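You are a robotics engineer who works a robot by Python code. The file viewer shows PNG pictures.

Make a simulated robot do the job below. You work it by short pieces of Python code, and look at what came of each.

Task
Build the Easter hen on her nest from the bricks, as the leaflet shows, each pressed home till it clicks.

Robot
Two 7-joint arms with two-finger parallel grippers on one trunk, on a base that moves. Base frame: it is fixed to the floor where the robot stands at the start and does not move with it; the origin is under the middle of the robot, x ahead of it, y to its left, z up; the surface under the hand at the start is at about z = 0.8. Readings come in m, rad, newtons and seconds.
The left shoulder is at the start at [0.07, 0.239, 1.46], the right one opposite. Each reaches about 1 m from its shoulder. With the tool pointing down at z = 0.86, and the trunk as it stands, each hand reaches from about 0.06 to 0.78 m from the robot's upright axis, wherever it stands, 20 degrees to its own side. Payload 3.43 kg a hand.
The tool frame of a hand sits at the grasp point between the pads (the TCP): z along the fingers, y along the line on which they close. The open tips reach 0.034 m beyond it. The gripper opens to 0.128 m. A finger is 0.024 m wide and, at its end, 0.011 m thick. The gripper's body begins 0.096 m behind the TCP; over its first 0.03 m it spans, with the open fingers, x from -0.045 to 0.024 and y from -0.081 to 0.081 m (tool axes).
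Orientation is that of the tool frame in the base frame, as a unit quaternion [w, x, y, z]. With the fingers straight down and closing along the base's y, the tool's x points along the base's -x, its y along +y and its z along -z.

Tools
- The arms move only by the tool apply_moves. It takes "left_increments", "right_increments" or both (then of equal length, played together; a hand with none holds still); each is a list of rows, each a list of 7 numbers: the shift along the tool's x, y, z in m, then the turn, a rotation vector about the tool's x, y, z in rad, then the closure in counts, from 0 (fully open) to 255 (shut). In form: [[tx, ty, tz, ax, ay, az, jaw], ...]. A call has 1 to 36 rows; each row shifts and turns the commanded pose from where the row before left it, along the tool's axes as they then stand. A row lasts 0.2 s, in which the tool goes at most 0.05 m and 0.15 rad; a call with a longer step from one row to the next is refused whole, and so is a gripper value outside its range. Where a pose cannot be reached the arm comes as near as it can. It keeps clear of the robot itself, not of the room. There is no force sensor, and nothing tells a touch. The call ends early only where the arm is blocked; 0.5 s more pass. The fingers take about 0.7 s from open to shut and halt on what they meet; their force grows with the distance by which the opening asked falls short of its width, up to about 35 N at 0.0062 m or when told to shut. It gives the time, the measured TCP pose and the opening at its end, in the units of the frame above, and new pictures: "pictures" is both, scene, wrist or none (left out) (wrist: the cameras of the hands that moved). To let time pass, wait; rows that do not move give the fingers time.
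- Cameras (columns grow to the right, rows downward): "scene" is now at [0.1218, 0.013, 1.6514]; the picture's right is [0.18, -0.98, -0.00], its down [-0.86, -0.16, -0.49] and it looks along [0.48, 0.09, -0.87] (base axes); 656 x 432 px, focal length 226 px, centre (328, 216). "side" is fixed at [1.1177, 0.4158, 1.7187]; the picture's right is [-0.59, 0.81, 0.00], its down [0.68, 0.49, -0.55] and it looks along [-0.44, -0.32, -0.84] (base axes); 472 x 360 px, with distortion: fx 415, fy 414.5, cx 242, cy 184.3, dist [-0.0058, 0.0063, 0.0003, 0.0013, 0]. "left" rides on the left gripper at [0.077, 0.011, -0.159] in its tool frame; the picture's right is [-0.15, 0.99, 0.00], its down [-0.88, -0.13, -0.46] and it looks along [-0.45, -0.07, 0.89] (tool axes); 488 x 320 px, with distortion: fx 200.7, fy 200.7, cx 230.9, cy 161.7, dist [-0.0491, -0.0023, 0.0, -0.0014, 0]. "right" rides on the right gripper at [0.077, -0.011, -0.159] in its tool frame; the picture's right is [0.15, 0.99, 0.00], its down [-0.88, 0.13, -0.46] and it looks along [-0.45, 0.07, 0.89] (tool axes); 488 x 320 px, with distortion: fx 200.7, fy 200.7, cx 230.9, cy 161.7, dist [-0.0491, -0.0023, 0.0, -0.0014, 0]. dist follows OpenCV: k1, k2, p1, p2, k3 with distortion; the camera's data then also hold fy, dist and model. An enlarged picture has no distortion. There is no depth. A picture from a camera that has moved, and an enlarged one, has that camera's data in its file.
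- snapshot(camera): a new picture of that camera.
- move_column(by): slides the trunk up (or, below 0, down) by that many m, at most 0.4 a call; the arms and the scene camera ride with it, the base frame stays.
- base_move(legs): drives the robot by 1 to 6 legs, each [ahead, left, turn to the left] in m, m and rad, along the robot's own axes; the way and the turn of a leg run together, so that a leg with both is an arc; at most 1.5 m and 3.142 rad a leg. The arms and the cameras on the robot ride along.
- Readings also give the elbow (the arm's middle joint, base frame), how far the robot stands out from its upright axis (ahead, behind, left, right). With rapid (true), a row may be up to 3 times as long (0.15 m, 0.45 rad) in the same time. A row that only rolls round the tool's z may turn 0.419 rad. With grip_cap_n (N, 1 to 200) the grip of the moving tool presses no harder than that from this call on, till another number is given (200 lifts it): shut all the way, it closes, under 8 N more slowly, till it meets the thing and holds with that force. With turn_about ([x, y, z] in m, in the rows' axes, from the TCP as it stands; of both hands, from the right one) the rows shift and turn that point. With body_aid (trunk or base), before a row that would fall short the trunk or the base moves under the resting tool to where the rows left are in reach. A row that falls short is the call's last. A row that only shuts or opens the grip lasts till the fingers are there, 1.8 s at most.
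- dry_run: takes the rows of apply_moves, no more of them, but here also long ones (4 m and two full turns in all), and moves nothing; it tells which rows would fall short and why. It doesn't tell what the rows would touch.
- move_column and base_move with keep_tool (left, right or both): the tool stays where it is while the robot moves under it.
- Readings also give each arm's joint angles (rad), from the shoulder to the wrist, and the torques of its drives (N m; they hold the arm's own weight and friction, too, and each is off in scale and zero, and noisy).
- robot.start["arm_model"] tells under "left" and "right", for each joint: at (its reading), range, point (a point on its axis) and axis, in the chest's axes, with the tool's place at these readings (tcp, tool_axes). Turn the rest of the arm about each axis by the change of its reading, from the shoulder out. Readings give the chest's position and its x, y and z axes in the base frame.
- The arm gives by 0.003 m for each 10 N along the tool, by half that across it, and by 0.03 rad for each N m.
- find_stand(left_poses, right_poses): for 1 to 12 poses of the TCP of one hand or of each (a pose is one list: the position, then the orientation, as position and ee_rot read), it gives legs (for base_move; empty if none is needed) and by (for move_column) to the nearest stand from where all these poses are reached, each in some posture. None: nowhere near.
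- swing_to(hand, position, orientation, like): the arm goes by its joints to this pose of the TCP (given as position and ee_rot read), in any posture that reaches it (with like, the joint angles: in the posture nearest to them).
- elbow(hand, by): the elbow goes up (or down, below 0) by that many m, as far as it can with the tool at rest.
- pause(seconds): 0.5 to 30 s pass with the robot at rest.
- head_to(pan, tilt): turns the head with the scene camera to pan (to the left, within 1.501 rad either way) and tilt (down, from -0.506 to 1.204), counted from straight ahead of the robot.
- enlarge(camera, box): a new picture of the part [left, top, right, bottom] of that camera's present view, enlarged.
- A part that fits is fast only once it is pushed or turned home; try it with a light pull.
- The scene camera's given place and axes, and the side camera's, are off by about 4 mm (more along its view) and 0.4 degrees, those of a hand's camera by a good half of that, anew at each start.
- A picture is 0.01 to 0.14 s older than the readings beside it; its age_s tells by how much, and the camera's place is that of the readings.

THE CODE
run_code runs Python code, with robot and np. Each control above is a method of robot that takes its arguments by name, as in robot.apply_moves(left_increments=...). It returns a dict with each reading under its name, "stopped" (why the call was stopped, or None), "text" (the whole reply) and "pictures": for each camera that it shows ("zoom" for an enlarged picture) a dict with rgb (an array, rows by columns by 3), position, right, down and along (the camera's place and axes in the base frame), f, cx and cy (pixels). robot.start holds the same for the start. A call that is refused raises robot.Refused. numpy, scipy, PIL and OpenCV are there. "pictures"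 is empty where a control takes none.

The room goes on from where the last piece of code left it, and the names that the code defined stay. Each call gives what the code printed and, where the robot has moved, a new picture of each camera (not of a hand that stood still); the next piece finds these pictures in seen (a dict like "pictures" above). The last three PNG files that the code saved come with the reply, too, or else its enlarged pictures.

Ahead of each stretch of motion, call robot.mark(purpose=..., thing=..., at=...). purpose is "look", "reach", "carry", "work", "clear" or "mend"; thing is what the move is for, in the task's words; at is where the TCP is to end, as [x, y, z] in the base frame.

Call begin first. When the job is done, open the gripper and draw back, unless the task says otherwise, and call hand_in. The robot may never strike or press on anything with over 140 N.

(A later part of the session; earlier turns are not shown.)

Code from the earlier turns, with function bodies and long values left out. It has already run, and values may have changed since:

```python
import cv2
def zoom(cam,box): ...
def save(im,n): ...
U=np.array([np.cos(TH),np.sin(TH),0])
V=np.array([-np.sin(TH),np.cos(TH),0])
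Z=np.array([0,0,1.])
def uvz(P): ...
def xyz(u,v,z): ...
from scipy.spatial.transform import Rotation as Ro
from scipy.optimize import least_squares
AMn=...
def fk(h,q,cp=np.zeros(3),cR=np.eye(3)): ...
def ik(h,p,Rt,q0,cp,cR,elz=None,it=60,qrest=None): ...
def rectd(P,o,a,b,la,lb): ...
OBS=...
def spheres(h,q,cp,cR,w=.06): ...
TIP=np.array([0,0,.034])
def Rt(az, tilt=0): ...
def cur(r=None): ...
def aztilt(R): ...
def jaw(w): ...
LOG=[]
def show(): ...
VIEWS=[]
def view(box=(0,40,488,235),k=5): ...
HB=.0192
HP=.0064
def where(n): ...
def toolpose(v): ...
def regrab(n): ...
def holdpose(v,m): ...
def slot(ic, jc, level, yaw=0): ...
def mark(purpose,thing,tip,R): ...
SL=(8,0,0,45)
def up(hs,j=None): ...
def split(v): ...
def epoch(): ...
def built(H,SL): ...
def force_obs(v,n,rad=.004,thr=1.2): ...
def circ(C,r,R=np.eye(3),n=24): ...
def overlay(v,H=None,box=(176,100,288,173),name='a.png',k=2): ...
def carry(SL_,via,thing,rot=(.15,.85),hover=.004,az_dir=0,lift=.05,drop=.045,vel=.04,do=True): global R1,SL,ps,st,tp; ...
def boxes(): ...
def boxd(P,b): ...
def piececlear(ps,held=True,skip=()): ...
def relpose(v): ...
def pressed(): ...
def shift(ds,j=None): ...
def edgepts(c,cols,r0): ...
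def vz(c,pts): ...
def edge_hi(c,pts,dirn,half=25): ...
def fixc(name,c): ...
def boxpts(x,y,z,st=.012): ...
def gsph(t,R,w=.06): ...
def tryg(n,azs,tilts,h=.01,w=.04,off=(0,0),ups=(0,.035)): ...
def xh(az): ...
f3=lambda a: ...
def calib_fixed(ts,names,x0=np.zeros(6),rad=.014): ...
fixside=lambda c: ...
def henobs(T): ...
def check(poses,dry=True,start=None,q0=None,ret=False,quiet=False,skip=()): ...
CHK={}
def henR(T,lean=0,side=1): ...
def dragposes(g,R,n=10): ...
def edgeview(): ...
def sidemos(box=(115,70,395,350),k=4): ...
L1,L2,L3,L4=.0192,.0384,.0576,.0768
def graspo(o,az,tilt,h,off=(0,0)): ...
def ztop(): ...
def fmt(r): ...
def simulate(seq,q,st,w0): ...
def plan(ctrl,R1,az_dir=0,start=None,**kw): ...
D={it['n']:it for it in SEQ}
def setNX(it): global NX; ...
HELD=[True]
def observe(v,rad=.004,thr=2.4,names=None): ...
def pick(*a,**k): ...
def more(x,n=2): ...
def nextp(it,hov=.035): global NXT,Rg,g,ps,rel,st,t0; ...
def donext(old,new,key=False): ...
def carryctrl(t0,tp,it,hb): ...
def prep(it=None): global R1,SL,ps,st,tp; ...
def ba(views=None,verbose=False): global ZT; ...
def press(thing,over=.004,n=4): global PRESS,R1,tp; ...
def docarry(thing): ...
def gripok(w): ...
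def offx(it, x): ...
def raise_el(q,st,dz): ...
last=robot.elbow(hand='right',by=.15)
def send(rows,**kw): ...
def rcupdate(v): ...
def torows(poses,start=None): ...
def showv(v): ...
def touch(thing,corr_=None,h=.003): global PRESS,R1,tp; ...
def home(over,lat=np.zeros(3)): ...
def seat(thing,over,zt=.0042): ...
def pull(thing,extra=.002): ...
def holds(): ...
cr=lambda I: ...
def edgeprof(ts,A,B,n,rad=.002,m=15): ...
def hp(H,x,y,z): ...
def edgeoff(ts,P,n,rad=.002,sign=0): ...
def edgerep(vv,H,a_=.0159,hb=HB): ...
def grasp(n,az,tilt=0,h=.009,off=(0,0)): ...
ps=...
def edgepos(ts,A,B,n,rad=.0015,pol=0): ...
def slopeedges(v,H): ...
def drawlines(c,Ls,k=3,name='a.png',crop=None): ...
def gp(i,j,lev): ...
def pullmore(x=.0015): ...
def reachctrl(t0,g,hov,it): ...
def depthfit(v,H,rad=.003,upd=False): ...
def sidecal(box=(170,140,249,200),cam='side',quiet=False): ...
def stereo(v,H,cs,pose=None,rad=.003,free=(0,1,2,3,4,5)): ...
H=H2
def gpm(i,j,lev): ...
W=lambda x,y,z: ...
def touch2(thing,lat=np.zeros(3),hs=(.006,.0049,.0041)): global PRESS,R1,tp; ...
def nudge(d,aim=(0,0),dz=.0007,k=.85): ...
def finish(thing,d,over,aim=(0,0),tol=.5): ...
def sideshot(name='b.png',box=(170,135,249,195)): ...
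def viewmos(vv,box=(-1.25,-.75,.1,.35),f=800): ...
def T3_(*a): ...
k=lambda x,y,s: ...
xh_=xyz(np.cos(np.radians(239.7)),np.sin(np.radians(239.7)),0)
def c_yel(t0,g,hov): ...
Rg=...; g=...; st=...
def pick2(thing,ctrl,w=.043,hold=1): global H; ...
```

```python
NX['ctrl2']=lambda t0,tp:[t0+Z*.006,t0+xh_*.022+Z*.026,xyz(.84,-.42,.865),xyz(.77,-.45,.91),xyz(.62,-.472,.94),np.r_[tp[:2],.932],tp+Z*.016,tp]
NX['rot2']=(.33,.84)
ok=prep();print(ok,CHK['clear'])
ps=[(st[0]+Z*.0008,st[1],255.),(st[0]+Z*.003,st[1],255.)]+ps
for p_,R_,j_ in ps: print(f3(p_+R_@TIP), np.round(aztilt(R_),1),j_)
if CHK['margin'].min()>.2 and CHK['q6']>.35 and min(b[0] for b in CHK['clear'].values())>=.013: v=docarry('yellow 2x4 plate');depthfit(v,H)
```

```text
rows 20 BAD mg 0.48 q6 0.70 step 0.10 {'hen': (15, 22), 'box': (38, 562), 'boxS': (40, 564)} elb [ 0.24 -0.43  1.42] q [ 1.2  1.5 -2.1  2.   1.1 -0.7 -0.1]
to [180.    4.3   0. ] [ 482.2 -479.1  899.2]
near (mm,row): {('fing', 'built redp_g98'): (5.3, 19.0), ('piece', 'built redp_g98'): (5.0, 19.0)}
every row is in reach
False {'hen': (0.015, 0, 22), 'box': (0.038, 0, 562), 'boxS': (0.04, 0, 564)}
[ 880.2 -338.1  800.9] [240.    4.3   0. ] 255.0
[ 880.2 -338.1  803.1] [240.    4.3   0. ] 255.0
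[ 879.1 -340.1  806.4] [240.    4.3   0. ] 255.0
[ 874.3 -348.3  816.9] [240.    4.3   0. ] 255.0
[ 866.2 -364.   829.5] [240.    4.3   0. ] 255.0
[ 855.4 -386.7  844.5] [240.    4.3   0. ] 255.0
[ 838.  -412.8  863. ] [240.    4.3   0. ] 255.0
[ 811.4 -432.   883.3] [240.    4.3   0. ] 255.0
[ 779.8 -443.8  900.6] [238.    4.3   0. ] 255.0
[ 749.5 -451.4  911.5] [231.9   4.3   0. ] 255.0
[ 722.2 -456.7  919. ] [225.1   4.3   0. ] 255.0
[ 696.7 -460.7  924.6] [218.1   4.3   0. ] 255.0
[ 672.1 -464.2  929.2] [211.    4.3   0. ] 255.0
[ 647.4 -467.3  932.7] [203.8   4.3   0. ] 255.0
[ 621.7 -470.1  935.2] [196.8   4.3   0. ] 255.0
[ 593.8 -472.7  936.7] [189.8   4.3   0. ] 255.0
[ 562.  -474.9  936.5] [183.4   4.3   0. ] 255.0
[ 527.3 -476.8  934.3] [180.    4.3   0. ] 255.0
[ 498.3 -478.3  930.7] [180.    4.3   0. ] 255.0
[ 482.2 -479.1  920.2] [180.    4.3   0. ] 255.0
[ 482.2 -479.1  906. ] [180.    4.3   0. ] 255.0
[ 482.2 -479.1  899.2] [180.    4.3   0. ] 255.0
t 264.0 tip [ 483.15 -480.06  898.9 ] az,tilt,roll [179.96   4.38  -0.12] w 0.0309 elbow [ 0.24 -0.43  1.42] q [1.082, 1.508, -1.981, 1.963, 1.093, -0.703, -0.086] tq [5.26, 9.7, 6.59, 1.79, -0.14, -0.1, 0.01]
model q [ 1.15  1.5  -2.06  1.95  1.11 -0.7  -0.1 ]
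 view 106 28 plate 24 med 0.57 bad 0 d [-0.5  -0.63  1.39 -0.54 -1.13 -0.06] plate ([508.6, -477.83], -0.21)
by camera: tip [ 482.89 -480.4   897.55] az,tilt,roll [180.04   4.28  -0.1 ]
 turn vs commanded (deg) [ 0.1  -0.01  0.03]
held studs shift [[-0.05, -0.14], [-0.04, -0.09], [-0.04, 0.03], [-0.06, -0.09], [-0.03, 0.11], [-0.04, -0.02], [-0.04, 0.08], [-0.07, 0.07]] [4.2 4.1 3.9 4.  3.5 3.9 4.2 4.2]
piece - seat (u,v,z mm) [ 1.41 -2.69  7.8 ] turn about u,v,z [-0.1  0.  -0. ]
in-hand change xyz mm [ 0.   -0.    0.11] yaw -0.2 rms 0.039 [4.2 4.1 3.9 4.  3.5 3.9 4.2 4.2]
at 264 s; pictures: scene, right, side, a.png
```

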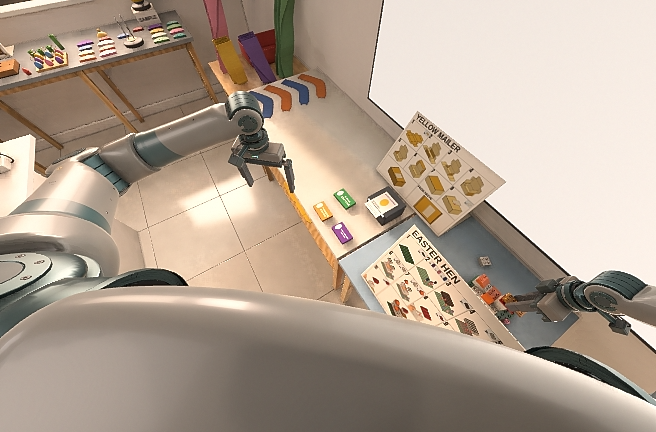

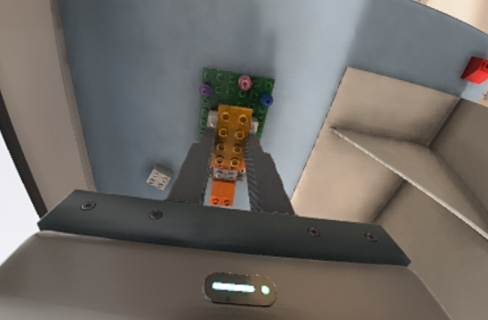

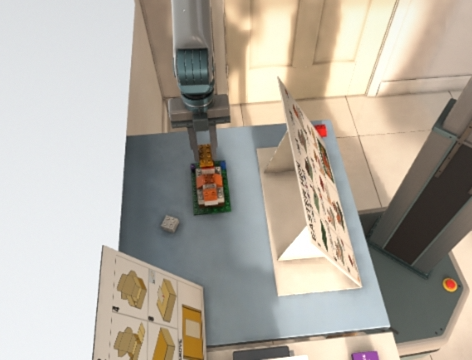

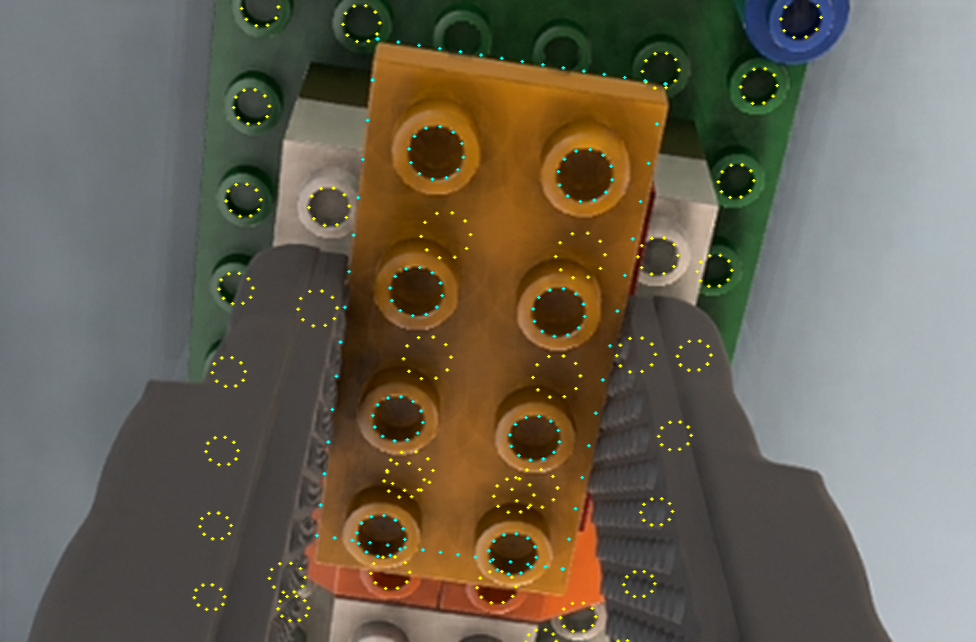

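```python
o=split(v);cs=sidecal((170,130,249,190));H2=stereo(v,H,cs,o['plate'])
p_,R_=o['plate'];S=slot(*SL);print((uvz(p_+R_@H2['t']-S[0])*1000).round(2),uvz(np.degrees(Ro.from_matrix(R_@H2['R']@S[1].T).as_rotvec())).round(2))
if np.linalg.norm(H2['t']-H['t'])<.001:
    H=dict(H,t=(H['t']+H2['t'])/2,R=Ro.from_rotvec(Ro.from_matrix(H2['R']@H['R'].T).as_rotvec()*[.3,.3,1]).as_matrix()@H['R'])
    d=touch2('yellow 2x4 plate',hs=(.0068,.0056,.0047,.0042));sideshot(box=(170,130,249,190))
```

```text
loose 4 tip [ 482.36 -479.96  898.94] [179.99   4.13  -0.08] med px 0.07
plate 24 tip [ 482.76 -480.44  897.42] [180.05   4.4   -0.06] med px 0.24
side cal 16 of 23 med 0.16
stereo: shift [ 0.28 -0.01 -0.49] turn [-0.24  0.29 -0.19] scores [4.2 4.1 3.9 4.  3.5 3.9 4.2 4.2] [3.5 3.4 3.3 3.1 2.9 3.3 3.3 3.6] res [0.3 0.2 0.8 0.3 0.2 2.1 0.  1.3 0.2 2.6 0.3 0.9 0.  0.7 0.1 0.1 0.4 0.  0.5 0.5 0.4 0.4 1.  0.4 0.6 0.1 0.8 0.1 0.5 0.3 0.  0.4 0.1 0.1 0.1]
[ 0.96 -2.74  8.13] [0.16 0.17 0.22]
t 265.0 tip [ 483.05 -475.18  895.8 ] az,tilt,roll [179.96   4.38  -0.12] w 0.0309 elbow [ 0.24 -0.43  1.42] q [1.072, 1.504, -1.984, 1.965, 1.075, -0.695, -0.068] tq [5.14, 9.84, 5.9, 1.39, -0.18, 0.07, -0.02]
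loose 4 tip [ 482.3  -476.58  895.35] [180.01   4.16  -0.07] med px 0.09
plate 24 tip [ 482.31 -476.91  894.34] [180.08   4.48  -0.08] med px 0.34
held studs shift [[0.04, 0.01], [0.07, -0.06], [0.01, 0.02], [0.04, -0.08], [0.01, 0.09], [0.04, -0.05], [-0.05, -0.0], [-0.03, -0.03]] [4.2 4.2 3.9 3.9 3.4 3.8 4.1 4.3]
PRESSED piece - seat [0.67 0.79 4.81] turn [-0.03 -0.11  0.24]
at 265 s; pictures: scene, right, side, a.png, b.png
```

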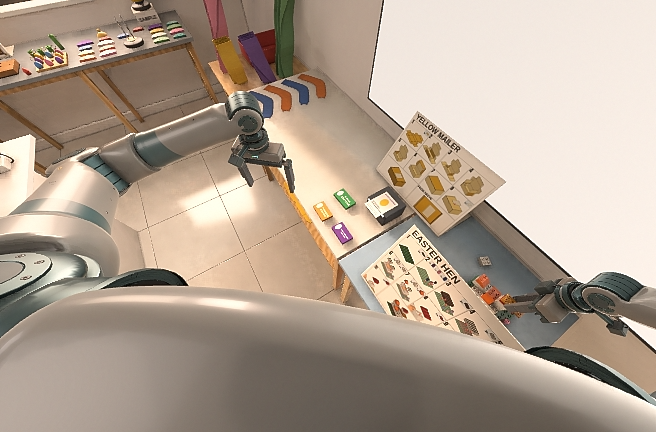

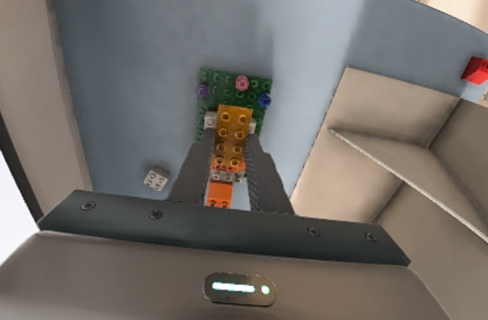

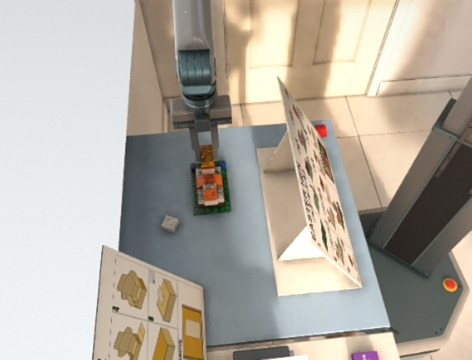

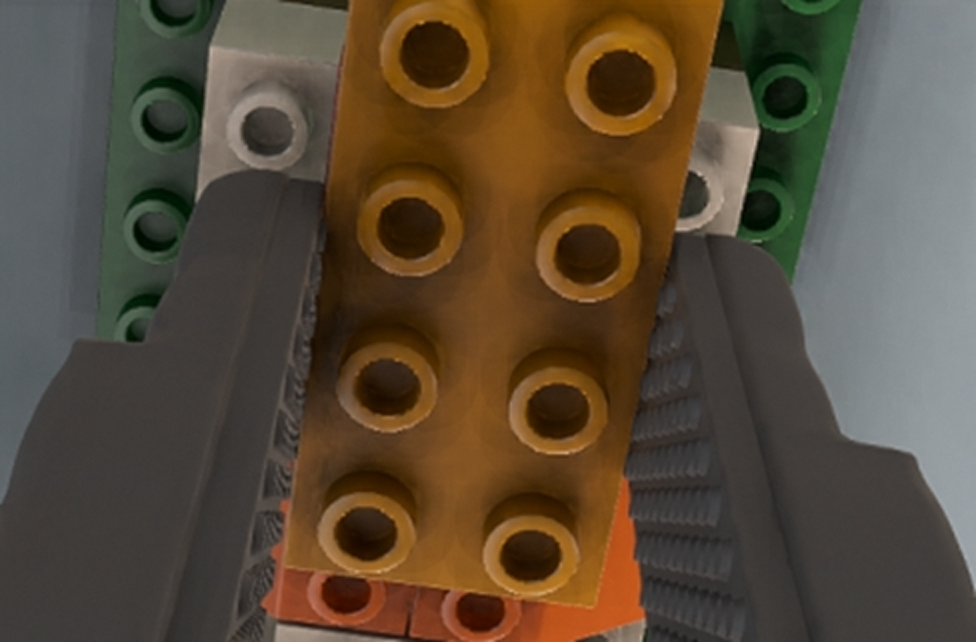

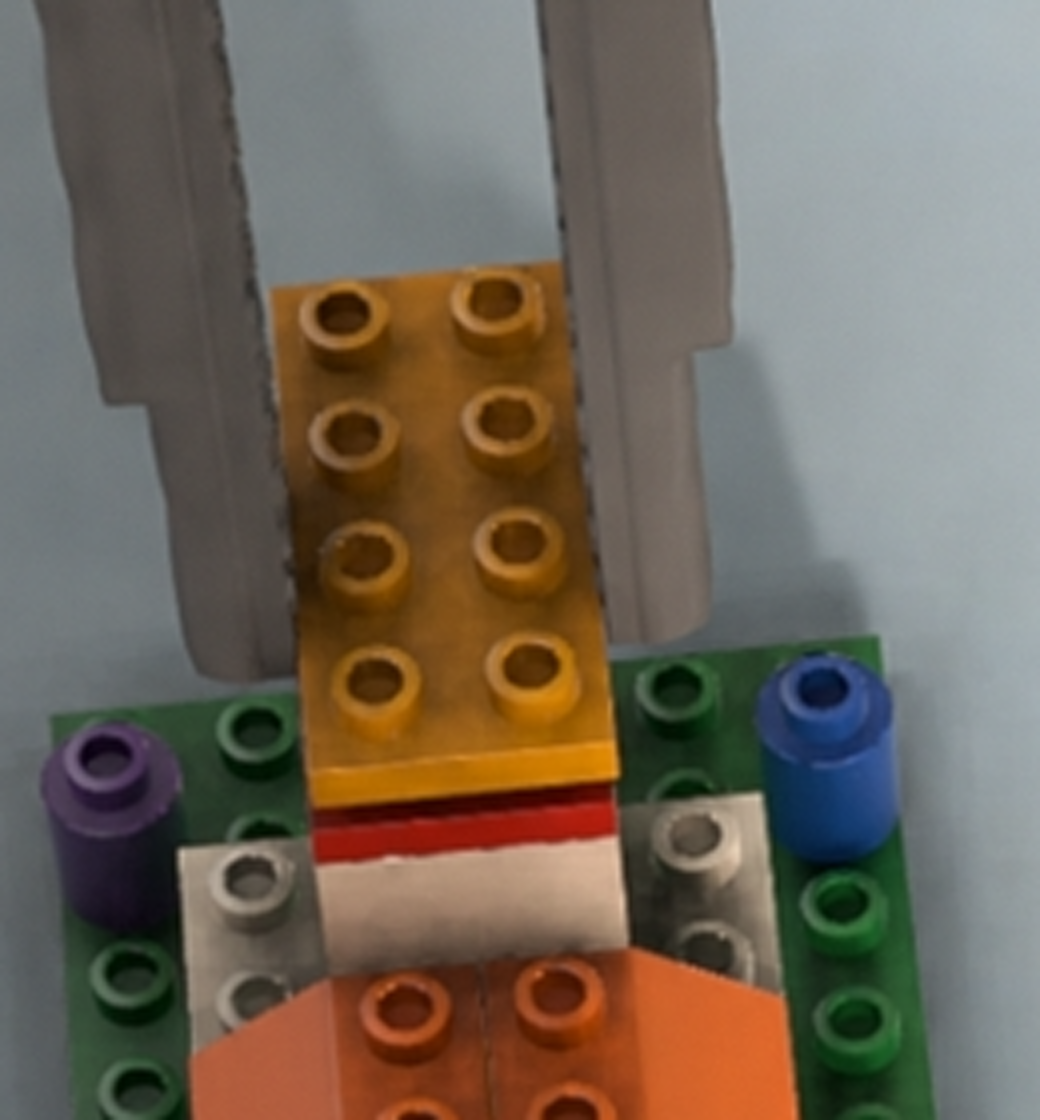

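```python
d=nudge(d,(0,.1),dz=.0008,k=.75);d=finish('yellow 2x4 plate',d,.009,(0,.1));sideshot(box=(170,130,249,190))
```

```text
t 265.6 tip [ 481.7  -476.92  894.4 ] az,tilt,roll [179.96   4.38  -0.12] w 0.0309 elbow [ 0.24 -0.43  1.42] q [1.07, 1.503, -1.984, 1.962, 1.075, -0.691, -0.072] tq [4.98, 9.8, 5.78, 1.6, -0.19, -0.01, -0.05]
loose 4 tip [ 481.58 -477.28  893.68] [179.97   4.37  -0.16] med px 0.06
plate 26 tip [ 481.51 -477.61  893.7 ] [180.05   4.46  -0.09] med px 0.31
held studs shift [[0.04, 0.0], [0.07, -0.06], [0.01, 0.03], [0.04, -0.08], [0.01, 0.09], [0.03, -0.05], [-0.04, -0.01], [-0.03, -0.03]] [4.1 4.  3.8 3.8 3.4 3.8 4.1 4.3]
PRESSED piece - seat [-0.13  0.1   4.17] turn [-0.04 -0.09  0.21]
t 266.9 tip [ 481.58 -477.6   890.51] az,tilt,roll [179.84   4.52  -0.42] w 0.0309 elbow [ 0.24 -0.43  1.42] q [1.059, 1.494, -1.984, 1.948, 1.07, -0.677, -0.065] tq [1.36, 5.19, 2.06, 0.93, 0.32, 0.3, -0.1]
loose 4 tip [ 481.6  -477.04  890.45] [179.87   4.23  -0.27] med px 0.09
plate 25 tip [ 481.92 -477.57  889.23] [180.01   4.41  -0.3 ] med px 0.28
held studs shift [[0.03, 0.0], [0.05, -0.05], [0.01, 0.03], [0.06, -0.09], [0.02, 0.09], [0.02, -0.06], [-0.02, -0.0], [-0.02, -0.03]] [4.2 4.3 3.9 4.1 3.5 3.8 4.1 4.3]
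PRESSED piece - seat [ 0.28  0.13 -0.29] turn [-0.25 -0.04  0.17]
t 267.8 tip [ 482.04 -476.22  892.99] az,tilt,roll [179.96   4.17  -0.04] w 0.0309 elbow [ 0.24 -0.43  1.42] q [1.061, 1.501, -1.979, 1.96, 1.075, -0.693, -0.07] tq [6.44, 10.86, 6.66, 2.05, -0.12, 0.1, -0.02]
loose 4 tip [ 480.89 -477.04  892.32] [180.01   4.11  -0.  ] med px 0.05
plate 25 tip [ 481.91 -477.65  889.37] [180.02   4.37  -0.2 ] med px 0.25
held studs shift [[0.03, -0.01], [0.07, -0.06], [0.01, 0.03], [0.04, -0.1], [0.02, 0.08], [0.04, -0.05], [-0.05, -0.01], [-0.03, -0.03]] [4.3 4.2 3.9 4.  3.4 3.8 4.2 4.3]
PULL: hand rose (mm) against {'loose': 1.87, 'plate': 0.14, 'read': 2.24}
holds True
at 268 s; pictures: scene, side, a.png, b.png
```

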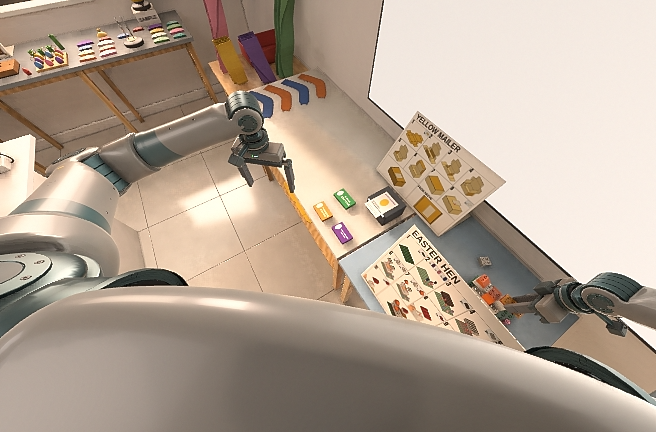

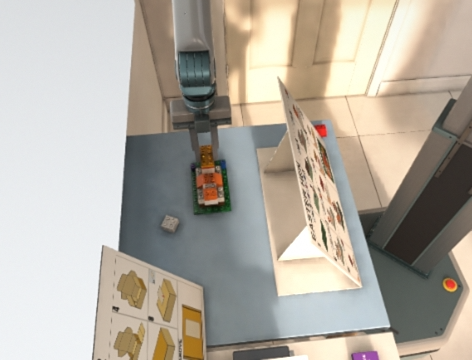

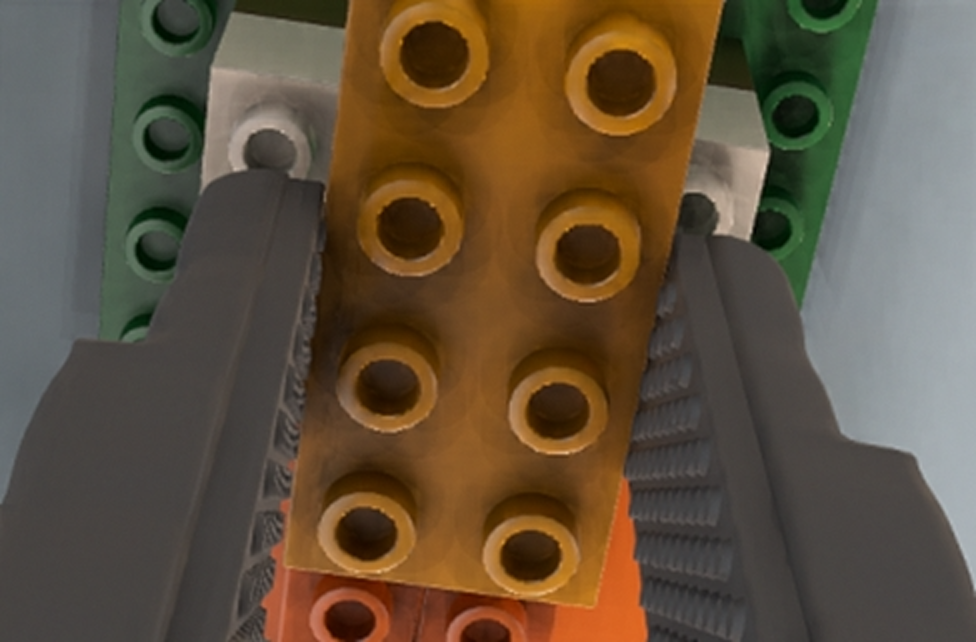

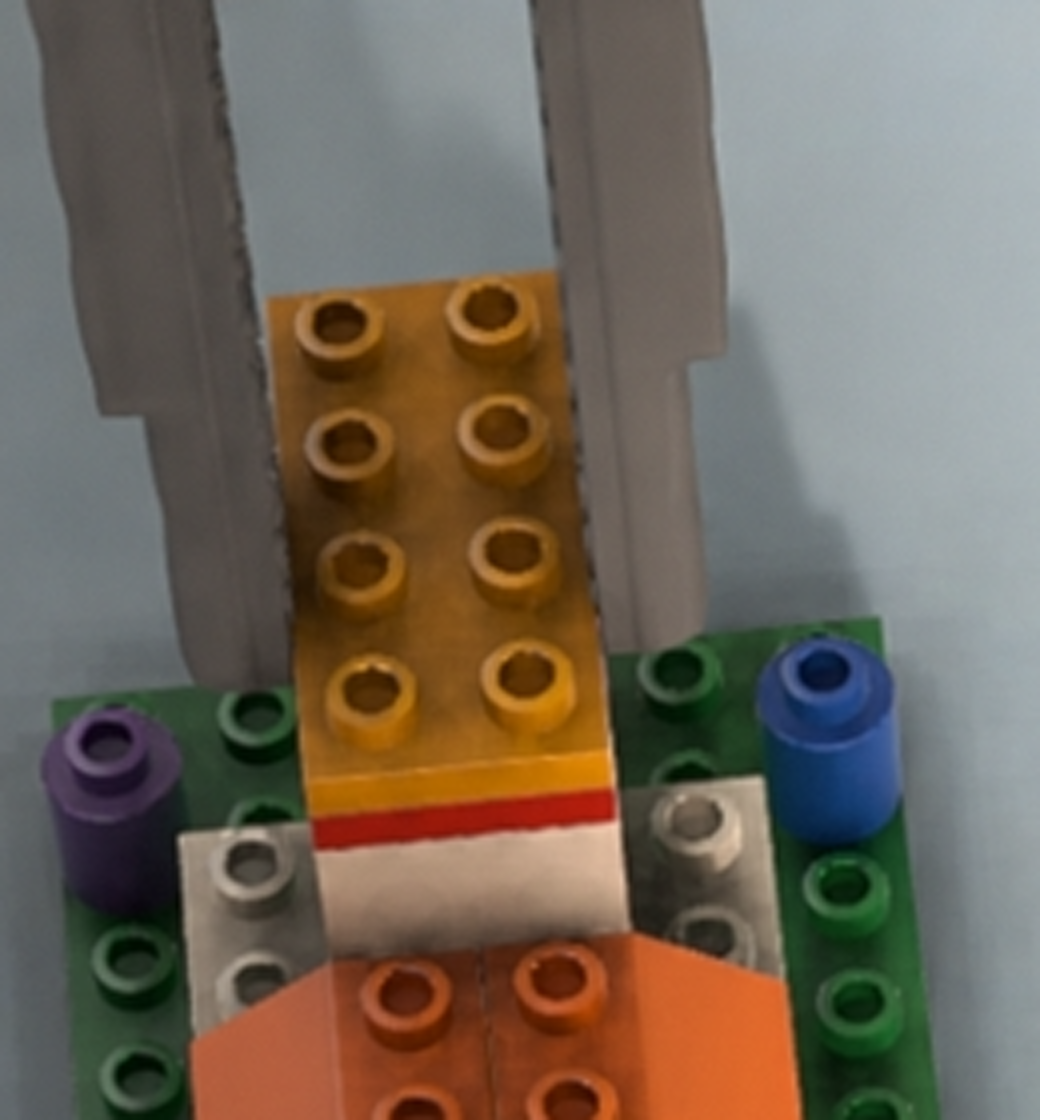

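```python
print(AMn['right']['rg'].round(2)); print(where('w22B'),where('reds'))
cp=np.array(last['chest position']);cR=np.array(last['chest axes']).T
t,R,pts,axs=fk('right',np.array(last['right_joint angles']),cp,cR);print([f3(p) for p in pts])
D['w22B'].update(w=.046,h=.0085,tilt=0)
print(nextp(D['w22B']),CHK['clear'],CHK['margin'])
```

```text
[[-1.15  2.97]
 [-0.4   2.57]
 [-2.57  2.57]
 [ 0.03  2.51]
 [-2.86  2.86]
 [-2.01  2.01]
 [-3.    3.  ]]
([609.87, -584.33], -26.89) ([362.71, -149.56], 179.62)
[array([ 546.4,  -33.1, 1457.4]), array([ 494.5,  -88.7, 1457.3]), array([ 412.7, -187.8, 1452.7]), array([ 238.1, -430.9, 1416.3]), array([ 299.4, -463.7, 1327.8]), array([ 458. , -474.3, 1163.1]), array([ 462. , -474.3, 1108.2])]
rows 20 ok  mg 0.5 q6 0.69 step 0.14 {'pane': (23, 23)} elb [ 0.38 -0.49  1.34] q [ 1.   1.1 -1.8  1.5  1.4 -0.9  1.8]
near (mm,row): {('fing', 'built w22C_g77'): (4.9, 0.0), ('fing', 'built redp_g98'): (3.3, 0.0), ('fing', 'built yel_g105'): (3.3, 0.75), ('fing', 'w22B'): (7.0, 21.0)}
every row is in reach
True {'wall': (0.066, 18, 23), 'pane': (0.023, 19, 23), 'paneB': (0.049, 19, 639)} [1.82 1.02 0.59 0.5  1.51 1.05 1.22]
at 268 s; pictures: scene, side
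```

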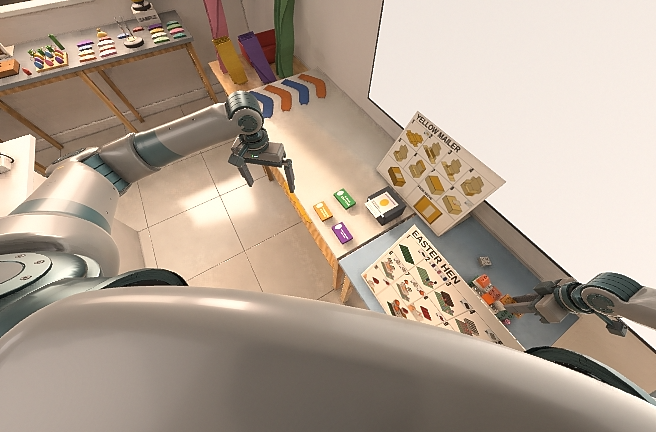

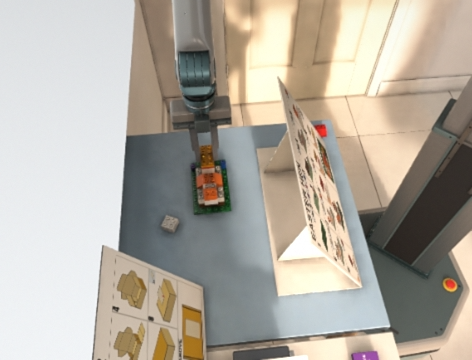

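```python
for tilt in(8,12):
    it=dict(D['w22B'],az=153,tilt=tilt,h=.009,ctrl1=lambda t0,g,hov:[t0+Z*.018,t0+Z*.04,xyz(.585,-.54,.925),np.r_[(g+V*.004)[:2],.875],g+Z*hov],rot1=(.1,.7))
    print(tilt,nextp(it),CHK['clear'],CHK['margin'])
# comb
q=np.array(last['right_joint angles']);stn=cur()
for az0,tilt in((180,8),(180,12),(180,16),(90,10)):
    t0=slot(5.5,2.5,L4+2*HP)[0]+Z*.009;R0=Rt(az0,10 if az0==180 else 0);q0,e=ik('right',t0-R0@TIP,R0,q,cp,cR);st0=(t0-R0@TIP,R0)
    g,Rg=grasp('reds',180,tilt,.007,(.002,0))
    ps_=plan([t0+Z*.018,t0+Z*.04,xyz(.37,-.46,.93),xyz(.33,-.33,.885),xyz(.335,-.2,.85),np.r_[g[:2],.85],g+Z*.03],Rg,w=.046,start=st0,rot=(.05,.45))+[(g-Rg@TIP,Rg,jaw(.046))]
    r=check(ps_,q0=q0,quiet=True);print(az0,tilt,fmt(r),r['clear'],r['margin'])
print(r['Q'].round(2))
```

```text
rows 10 BAD mg 0.5 q6 0.66 step 0.12 {'pane': (15, 30), 'paneB': (42, 561)} elb [ 0.36 -0.48  1.35] q [ 1.1  1.2 -1.9  1.5  1.3 -0.7  0.3]
near (mm,row): {('fing', 'built w22C_g77'): (4.9, 0.0), ('fing', 'built redp_g98'): (3.3, 0.0), ('fing', 'built yel_g105'): (3.3, 0.75), ('fing', 'w22B'): (7.0, 11.0)}
every row is in reach
8 False {'wall': (0.058, 9, 30), 'pane': (0.015, 9, 30), 'paneB': (0.042, 9, 561)} [1.82 1.02 0.59 0.5  1.59 1.21 2.65]
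rows 10 ok  mg 0.5 q6 0.57 step 0.13 {'pane': (19, 30)} elb [ 0.35 -0.48  1.36] q [ 1.1  1.2 -1.9  1.6  1.2 -0.6  0.3]
near (mm,row): {('fing', 'built w22C_g77'): (4.9, 0.0), ('fing', 'built redp_g98'): (3.3, 0.0), ('fing', 'built yel_g105'): (3.3, 0.75), ('fing', 'w22B'): (7.0, 11.0)}
every row is in reach
12 True {'wall': (0.062, 9, 30), 'pane': (0.019, 9, 30), 'paneB': (0.045, 9, 561)} [1.83 1.02 0.59 0.5  1.66 1.24 2.61]
180 8 BAD mg 0.02 q6 0.39 step 0.50 {'hen': (30, 604)} elb [ 0.29 -0.42  1.28] q [ 0.5  1.1 -2.5  2.2 -0.6 -1.   1.5] {'hen': (0.03, 14, 604)} [1.67 0.78 0.02 0.25 1.64 0.98 1.51]
180 12 BAD mg 0.02 q6 0.30 step 0.65 {'hen': (21, 376)} elb [ 0.28 -0.42  1.28] q [ 0.5  1.2 -2.5  2.1 -0.7 -1.   1.6] {'hen': (0.021, 9, 376)} [1.65 0.74 0.02 0.28 1.59 1.01 1.43]
180 16 BAD mg 0.02 q6 0.18 step 0.83 {'hen': (2, 258)} elb [ 0.28 -0.41  1.28] q [ 0.5  1.2 -2.5  2.1 -0.8 -1.   1.7] {'hen': (0.002, 12, 258)} [1.54 0.54 0.02 0.14 1.5  1.02 1.33]
90 10 BAD mg 0.02 q6 0.30 step 0.52 {'hen': (30, 604)} elb [ 0.29 -0.42  1.28] q [ 0.5  1.2 -2.5  2.1 -0.6 -1.   1.5] {'hen': (0.03, 21, 604)} [1.66 0.8  0.02 0.26 1.74 1.   1.47]
[[ 1.04  1.46 -1.89  1.98  1.09 -0.85  1.53]
 [ 1.05  1.48 -1.88  2.    1.1  -0.87  1.52]
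 [ 1.08  1.51 -1.86  2.04  1.12 -0.91  1.48]
 [ 1.08  1.56 -1.87  2.06  1.1  -0.89  1.35]
 [ 1.06  1.6  -1.89  2.07  1.06 -0.86  1.22]
 [ 1.05  1.63 -1.9   2.08  1.04 -0.82  1.08]
 [ 1.03  1.66 -1.91  2.08  1.01 -0.77  0.95]
 [ 1.01  1.68 -1.93  2.08  0.99 -0.72  0.81]
 [ 0.99  1.71 -1.94  2.08  0.98 -0.66  0.67]
 [ 0.96  1.73 -1.95  2.07  0.96 -0.6   0.53]
 [ 0.94  1.74 -1.97  2.07  0.95 -0.54  0.39]
 [ 0.9   1.76 -1.98  2.06  0.94 -0.48  0.26]
 [ 0.87  1.76 -1.99  2.05  0.92 -0.41  0.13]
 [ 0.83  1.77 -2.01  2.05  0.89 -0.35  0.03]
 [ 0.83  1.76 -2.08  2.06  0.76 -0.3   0.02]
 [ 0.99  1.76 -2.32  2.09  0.46 -0.31  0.28]
 [ 1.13  1.75 -2.55  2.13  0.14 -0.35  0.56]
 [ 0.95  1.64 -2.55  2.16 -0.35 -0.45  1.08]
 [ 0.8   1.52 -2.55  2.18 -0.56 -0.61  1.32]
 [ 0.67  1.41 -2.55  2.21 -0.64 -0.78  1.42]
 [ 0.6   1.31 -2.55  2.24 -0.65 -0.91  1.45]
 [ 0.55  1.24 -2.54  2.25 -0.64 -0.99  1.46]
 [ 0.54  1.21 -2.53  2.23 -0.64 -1.01  1.48]
 [ 0.51  1.15 -2.5   2.15 -0.63 -0.99  1.53]]
at 268 s; pictures: scene, side
```

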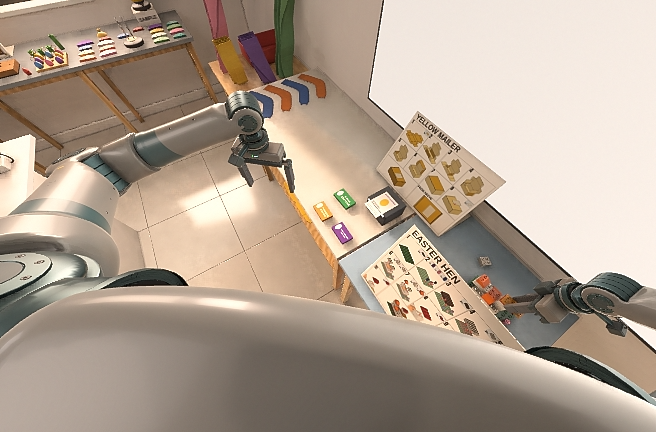

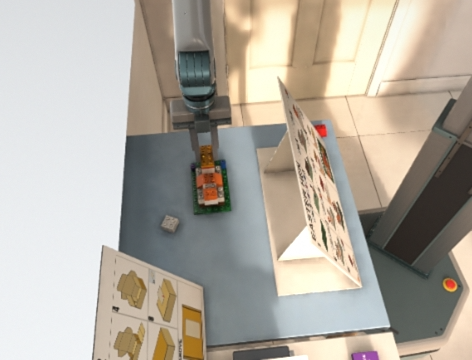

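```python
def combsim(dz,tilt,u1=.33,verbose=False,q=None):
    q=np.array(last['right_joint angles']) if q is None else q
    t0=slot(5.5,2.5,L4+2*HP)[0]+Z*.009;R0=Rt(180,12);t1=t0+Z*.035
    for a in np.linspace(0,1,5):q,e=ik('right',t0+Z*.035*a-R0@TIP,R0,q,cp,cR)
    st0=(t1-R0@TIP,R0);q0=raise_el(q,st0,dz)
    g,Rg=grasp('reds',180,tilt,.007,(.002,0))
    ps_=plan([xyz(.44,-.475,.94),xyz(u1+.02,-.45,.92),xyz(u1,-.33,.88),xyz(u1+.005,-.2,.85),np.r_[g[:2],.85],g+Z*.03],Rg,w=.046,start=st0,rot=(.05,.45))+[(g-Rg@TIP,Rg,jaw(.046))]
    r=check(ps_,q0=q0,quiet=True);print(dz,tilt,'elb0',f3(fk('right',q0,cp,cR)[2][3]).round(),'go ',fmt(r),r['margin'])
    if verbose:print(r['Q'].round(2))
    tp=slot(5.5,2.5,L4+2*HP+HB)[0]+Z*.0165
    ps_=plan([g+Z*.02,xyz(u1+.005,-.18,.85),xyz(u1,-.33,.89),xyz(u1+.02,-.45,.95),np.r_[tp[:2],.965],tp+Z*.016,tp],Rg,start=(g-Rg@TIP,Rg))
    r=check(ps_,q0=r['q'],quiet=True);print('                back',fmt(r),r['margin'])
    if verbose:print(r['Q'].round(2))
for dz in(-.1,-.16,-.22):
    for tilt in(0,5): combsim(dz,tilt)
```

```text
-0.1 0 elb0 [ 153. -326. 1348.] go  BAD mg 0.02 q6 0.61 step 0.50 {'hen': (15, 30)} elb [ 0.31 -0.43  1.27] q [ 0.6  1.1 -2.5  2.2 -0.3 -1.1  1.4] [0.7  0.63 0.02 0.19 1.62 0.91 1.65]
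                back BAD mg 0.02 q6 0.61 step 0.28 {'hen': (17, 30)} elb [ 0.24 -0.43  1.42] q [ 1.   1.5 -1.8  2.   1.1 -0.9 -0.1] [1.73 0.79 0.02 0.22 1.7  0.93 1.65]
-0.1 5 elb0 [ 153. -326. 1348.] go  BAD mg 0.02 q6 0.48 step 0.55 {'hen': (26, 30)} elb [ 0.3  -0.42  1.27] q [ 0.5  1.1 -2.5  2.2 -0.5 -1.   1.4] [0.7  0.61 0.02 0.22 1.61 0.96 1.57]
                back BAD mg 0.02 q6 0.43 step 0.29 {'hen': (28, 30)} elb [ 0.22 -0.42  1.43] q [ 0.7  1.5 -1.6  2.   1.1 -0.8 -0.1] [1.69 0.78 0.02 0.26 1.68 0.98 1.57]
-0.16 0 elb0 [ 154. -288. 1287.] go  BAD mg 0.02 q6 0.61 step 0.39 {'hen': (15, 30)} elb [ 0.31 -0.43  1.27] q [ 0.6  1.1 -2.5  2.2 -0.3 -1.1  1.4] [0.55 0.46 0.02 0.19 1.63 0.78 1.65]
                back BAD mg 0.02 q6 0.61 step 0.28 {'hen': (17, 30)} elb [ 0.24 -0.43  1.42] q [ 1.   1.5 -1.8  2.   1.1 -0.9 -0.1] [1.73 0.79 0.02 0.22 1.7  0.93 1.65]
-0.16 5 elb0 [ 154. -288. 1287.] go  BAD mg 0.02 q6 0.49 step 0.58 {'hen': (23, 375)} elb [ 0.3  -0.42  1.27] q [ 0.5  1.1 -2.5  2.2 -0.5 -1.   1.4] [0.55 0.46 0.02 0.22 1.61 0.78 1.57]
                back BAD mg 0.02 q6 0.43 step 0.29 {'hen': (28, 30)} elb [ 0.22 -0.42  1.43] q [ 0.7  1.5 -1.6  2.   1.1 -0.8 -0.1] [1.69 0.78 0.02 0.26 1.68 0.98 1.57]
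-0.22 0 elb0 [ 173. -255. 1225.] go  BAD mg 0.02 q6 1.18 step 0.19 {'hen': (26, 379)} elb [ 0.09 -0.06  1.31] q [ 1.9  2.5 -2.5  2.4  0.2 -1.2 -0.5] [0.29 0.02 0.02 0.02 1.8  0.34 2.03]
                back BAD mg 0.02 q6 1.17 step 0.22 {'hen': (30, 379)} elb [ 0.28 -0.24  1.12] q [ 2.9  2.5 -2.5  2.1  0.6 -2.  -0.9] [0.05 0.02 0.02 0.06 1.88 0.02 2.13]
-0.22 5 elb0 [ 173. -255. 1225.] go  BAD mg 0.02 q6 1.03 step 0.19 {'hen': (26, 379)} elb [ 0.09 -0.06  1.32] q [ 1.9  2.5 -2.5  2.4  0.3 -1.  -0.5] [0.29 0.02 0.02 0.08 1.8  0.34 1.99]
                back BAD mg 0.02 q6 0.75 step 0.41 {'hen': (29, 379)} elb [ 0.23 -0.43  1.44] q [ 1.7  1.5 -2.5  2.   1.1 -0.8 -0.1] [0.52 0.02 0.02 0.11 1.7  0.57 2.19]
at 268 s; pictures: none, as the robot has not moved
```

```python
rg=AMn['right']['rg'];rng=np.random.default_rng(0)
def sols(tip,R,n=250,cp_=None,w=.046):
    c_=cp if cp_ is None else cp_;out=[]
    for _ in range(n):
        q,e=ik('right',tip-R@TIP,R,rg[:,0]+.2+(rg[:,1]-rg[:,0]-.4)*rng.random(7),c_,cR,it=40)
        if e>1e-3:continue
        mg=np.minimum(q-rg[:,0],rg[:,1]-q).min();t,R_,pts,axs=fk('right',q,c_,cR);S=spheres('right',q,c_,cR,w);cl=min((rectd(S[:,:3],*o)-S[:,3]).min() for o in OBS.values())
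        a=pts[5]-pts[1];a/=np.linalg.norm(a);n1=Z-a*a[2];n1/=np.linalg.norm(n1);n2=np.cross(a,n1);e_=pts[3]-pts[1]
        out.append((np.degrees(np.arctan2(e_@n2,e_@n1)),mg,cl,q,uvz(pts[3])))
    return out
def listsols(tip,R,**k):
    o=sols(tip,R,**k);seen=set()
    for s in sorted(o,key=lambda s:(s[3][5]>0,s[3][2]>0,s[0])):
        key=(s[3][5]>0,s[3][2]>0,round(s[0]/15))
        if s[1]>.1 and s[2]>0 and key not in seen and s[3][5]<0:seen.add(key);print('  sw %4.0f mg %.2f cl %3.0f'%(s[0],s[1],s[2]*1000),s[3].round(2),s[4].round(2))
g,Rg=grasp('reds',180,5,.007,(.002,0))
for nm,t in(('neck',xyz(.493,-.478,.95)),('P2',xyz(.35,-.44,.91)),('P3',xyz(.33,-.3,.86)),('P4',xyz(.335,-.2,.84)),('grasp',g)):
    print(nm);listsols(t,Rg)
```

```text
neck
  sw    9 mg 0.11 cl  86 [-1.04  2.2  -0.3   2.06  0.29 -0.18  1.14] [ 0.42 -0.5   1.55]
  sw   31 mg 0.25 cl 104 [-0.9   1.91 -0.17  2.06  1.07 -0.43  0.19] [ 0.31 -0.47  1.52]
  sw   45 mg 0.36 cl 111 [-0.79  1.74 -0.12  2.06  1.15 -0.64 -0.  ] [ 0.26 -0.45  1.48]
  sw   57 mg 0.45 cl 111 [-0.06  1.58 -0.71  2.06  1.16 -0.81 -0.12] [ 0.22 -0.42  1.44]
  sw -123 mg 0.12 cl  26 [ 0.8  -0.13  1.57  2.06 -0.78 -1.89 -2.56] [ 0.74 -0.28  1.16]
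  sw -105 mg 0.25 cl  98 [ 1.04 -0.11  1.8   2.06 -0.94 -1.67 -2.75] [ 0.77 -0.33  1.23]
  sw   60 mg 0.15 cl 111 [-1.    1.54  0.26  2.06  1.16 -0.86 -0.15] [ 0.21 -0.41  1.43]
  sw   81 mg 0.45 cl 111 [-0.66  1.27  0.16  2.06  1.12 -1.17 -0.31] [ 0.18 -0.35  1.34]
  sw   93 mg 0.45 cl 111 [-0.58  1.11  0.22  2.06  1.07 -1.34 -0.41] [ 0.18 -0.32  1.29]
  sw  107 mg 0.45 cl 111 [-0.48  0.93  0.31  2.06  1.   -1.55 -0.53] [ 0.19 -0.28  1.22]
  sw  115 mg 0.37 cl 111 [-0.43  0.84  0.35  2.06  0.95 -1.64 -0.59] [ 0.21 -0.27  1.19]
  sw  129 mg 0.18 cl  61 [-0.33  0.66  0.45  2.06  0.83 -1.83 -0.75] [ 0.25 -0.23  1.13]
P2
  sw   -2 mg 0.16 cl  83 [-0.99  1.97 -0.58  1.99 -0.6  -0.2   1.74] [ 0.32 -0.48  1.51]
  sw    9 mg 0.42 cl  83 [-0.73  1.85 -0.69  1.99  0.29 -0.17  0.76] [ 0.27 -0.45  1.51]
  sw   23 mg 0.53 cl  83 [-0.08  1.74 -1.17  1.99  0.94 -0.31 -0.01] [ 0.21 -0.41  1.5 ]
  sw   39 mg 0.36 cl  83 [ 1.17  1.77 -2.21  1.99  1.13 -0.54 -0.34] [ 0.16 -0.36  1.46]
  sw  -71 mg 0.11 cl  83 [ 1.35  0.46  2.34  1.99 -1.09 -1.16  2.89] [ 0.61 -0.49  1.35]
  sw  -64 mg 0.17 cl  83 [ 1.42  0.53  2.39  1.99 -1.12 -1.05  2.83] [ 0.59 -0.5   1.38]
  sw   19 mg 0.11 cl  83 [ 2.85  1.38  2.14  1.99  0.86 -0.27  0.11] [ 0.23 -0.42  1.5 ]
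  sw   87 mg 0.17 cl  83 [-0.98  0.87  0.58  1.99  1.07 -1.23 -0.78] [ 0.12 -0.2   1.29]
  sw  103 mg 0.34 cl  83 [-0.81  0.7   0.65  1.99  0.99 -1.45 -0.91] [ 0.14 -0.16  1.22]
  sw  115 mg 0.40 cl  83 [-0.69  0.58  0.72  1.99  0.91 -1.6  -1.02] [ 0.18 -0.14  1.17]
  sw  138 mg 0.14 cl  79 [-0.45  0.38  0.88  1.99  0.7  -1.87 -1.28] [ 0.26 -0.12  1.1 ]
P3
  sw   -1 mg 0.17 cl  36 [-0.98  1.61 -0.6   2.14 -0.16 -0.49  1.  ] [ 0.21 -0.41  1.43]
  sw   -0 mg 0.15 cl  36 [ 2.29  1.54  2.42  2.14 -0.15 -0.49  0.98] [ 0.21 -0.41  1.43]
  sw   92 mg 0.16 cl  36 [-0.99  0.43  0.59  2.14  0.81 -1.3  -0.97] [ 0.14 -0.02  1.23]
  sw   98 mg 0.21 cl  36 [-0.95  0.36  0.63  2.14  0.79 -1.37 -1.04] [ 0.16 -0.01  1.21]
  sw  116 mg 0.38 cl  36 [-0.77  0.17  0.8   2.14  0.71 -1.58 -1.27] [0.23 0.03 1.14]
  sw  130 mg 0.28 cl  36 [-0.63  0.05  0.94  2.14  0.62 -1.73 -1.45] [0.29 0.04 1.1 ]
  sw  147 mg 0.14 cl  36 [-0.44 -0.06  1.12  2.14  0.47 -1.87 -1.69] [0.37 0.03 1.06]
P4
  sw  -29 mg 0.11 cl  36 [ 0.62  1.37 -2.46  2.21 -0.46 -0.82  1.3 ] [ 0.24 -0.42  1.36]
  sw  -22 mg 0.30 cl  36 [ 0.21  1.42 -1.98  2.21 -0.39 -0.77  1.16] [ 0.21 -0.4   1.36]
  sw  -17 mg 0.16 cl  36 [ 2.81  1.71  1.76  2.21 -0.32 -0.74  1.03] [ 0.19 -0.38  1.37]
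  sw   86 mg 0.11 cl  36 [-1.04  0.14  0.57  2.21  0.65 -1.28 -1.12] [0.19 0.09 1.22]
  sw   99 mg 0.21 cl  36 [-0.94  0.01  0.69  2.21  0.64 -1.4  -1.3 ] [0.24 0.12 1.19]
  sw  117 mg 0.23 cl  36 [-0.77 -0.17  0.9   2.21  0.57 -1.58 -1.55] [0.32 0.14 1.14]
  sw  134 mg 0.11 cl  36 [-0.56 -0.29  1.13  2.21  0.48 -1.72 -1.79] [0.4  0.13 1.1 ]
grasp
  sw  -48 mg 0.10 cl  26 [ 0.52  1.14 -2.46  2.19 -0.46 -1.02  1.41] [ 0.29 -0.42  1.27]
  sw  -36 mg 0.33 cl  26 [ 0.15  1.25 -1.98  2.19 -0.39 -0.93  1.18] [ 0.23 -0.39  1.29]
  sw  -22 mg 0.33 cl  26 [-0.47  1.25 -1.24  2.19 -0.28 -0.85  0.9 ] [ 0.18 -0.34  1.31]
  sw   -6 mg 0.22 cl  26 [-0.93  1.13 -0.63  2.19 -0.11 -0.8   0.55] [ 0.13 -0.27  1.32]
  sw  -26 mg 0.12 cl  26 [ 2.85  1.87  1.7   2.19 -0.31 -0.87  0.98] [ 0.19 -0.35  1.3 ]
  sw  -15 mg 0.33 cl  26 [ 2.44  1.93  2.19  2.19 -0.21 -0.83  0.76] [ 0.16 -0.31  1.31]
  sw   78 mg 0.11 cl  26 [-1.04  0.02  0.46  2.19  0.52 -1.19 -1.16] [0.22 0.13 1.21]
  sw   84 mg 0.15 cl  26 [-1.   -0.04  0.52  2.19  0.52 -1.24 -1.24] [0.24 0.15 1.2 ]
  sw  101 mg 0.17 cl  26 [-0.87 -0.23  0.73  2.19  0.5  -1.38 -1.49] [0.32 0.18 1.17]
at 268 s; pictures: none, as the robot has not moved
```

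```python
def wik(p,Rt_,q,w,cp_=None,it=6):
    c_=cp if cp_ is None else cp_;q=np.array(q,float);Wi=np.diag(1/w)
    for _ in range(it):
        t,R,pts,axs=fk('right',q,c_,cR);e=np.r_[p-t,0.3*Ro.from_matrix(Rt_@R.T).as_rotvec()];J=np.vstack([np.cross(axs,t-pts).T,0.3*axs.T])
        dq=Wi@J.T@np.linalg.solve(J@Wi@J.T+1e-6*np.eye(6),e);q=q+dq
        if np.abs(dq).max()<1e-4:break
    return q
mv=[]
for a,b in zip(LOG[-75:-1],LOG[-74:]):
    qa,qb=np.array(a['right_joint angles']),np.array(b['right_joint angles'])
    if np.abs(qa-qb).max()>.25 and b['t']-a['t']<9:mv.append((qa,qb,a['t']))
print(len(mv),[m[2] for m in mv])
def run(qa,qb,w,n=10):
    ta,Ra=fk('right',qa,cp,cR)[:2];tb,Rb=fk('right',qb,cp,cR)[:2];dr=Ro.from_matrix(Rb@Ra.T).as_rotvec();q=qa
    for s in np.linspace(0,1,n+1)[1:]:q=wik(ta+(tb-ta)*s+Z*.04*np.sin(np.pi*s),Ro.from_rotvec(dr*s).as_matrix()@Ra,q,w)
    return q
E0=np.array([run(a,b,np.ones(7))-b for a,b,_ in mv]);print('plain',np.abs(E0).max(1).round(2))
fit=least_squares(lambda x:np.r_[np.concatenate([run(a,b,np.exp(x))-b for a,b,_ in mv])/.02,x/1.5],np.zeros(7),loss='soft_l1',max_nfev=12,diff_step=None,x_scale=1.)
WJ=np.exp(fit.x);print(WJ.round(2));E1=np.array([run(a,b,WJ)-b for a,b,_ in mv]);print('weighted',np.abs(E1).max(1).round(2))
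```

```text
18 [135.0, 141.4, 145.9, 152.5, 164.5, 170.3, 178.7, 182.3, 190.1, 196.1, 204.8, 211.5, 220.5, 224.0, 227.3, 243.7, 251.7, 258.4]
plain [0.   0.01 0.67 0.26 0.03 0.04 0.02 0.05 0.04 0.   0.01 0.04 0.07 0.02 0.01 0.03 0.01 0.02]
[1.57 0.12 0.59 1.01 2.79 2.31 0.76]
weighted [0.05 0.01 0.47 0.02 0.03 0.02 0.01 0.03 0.02 0.02 0.01 0.05 0.09 0.01 0.1  0.04 0.02 0.01]
at 268 s; pictures: none, as the robot has not moved
```

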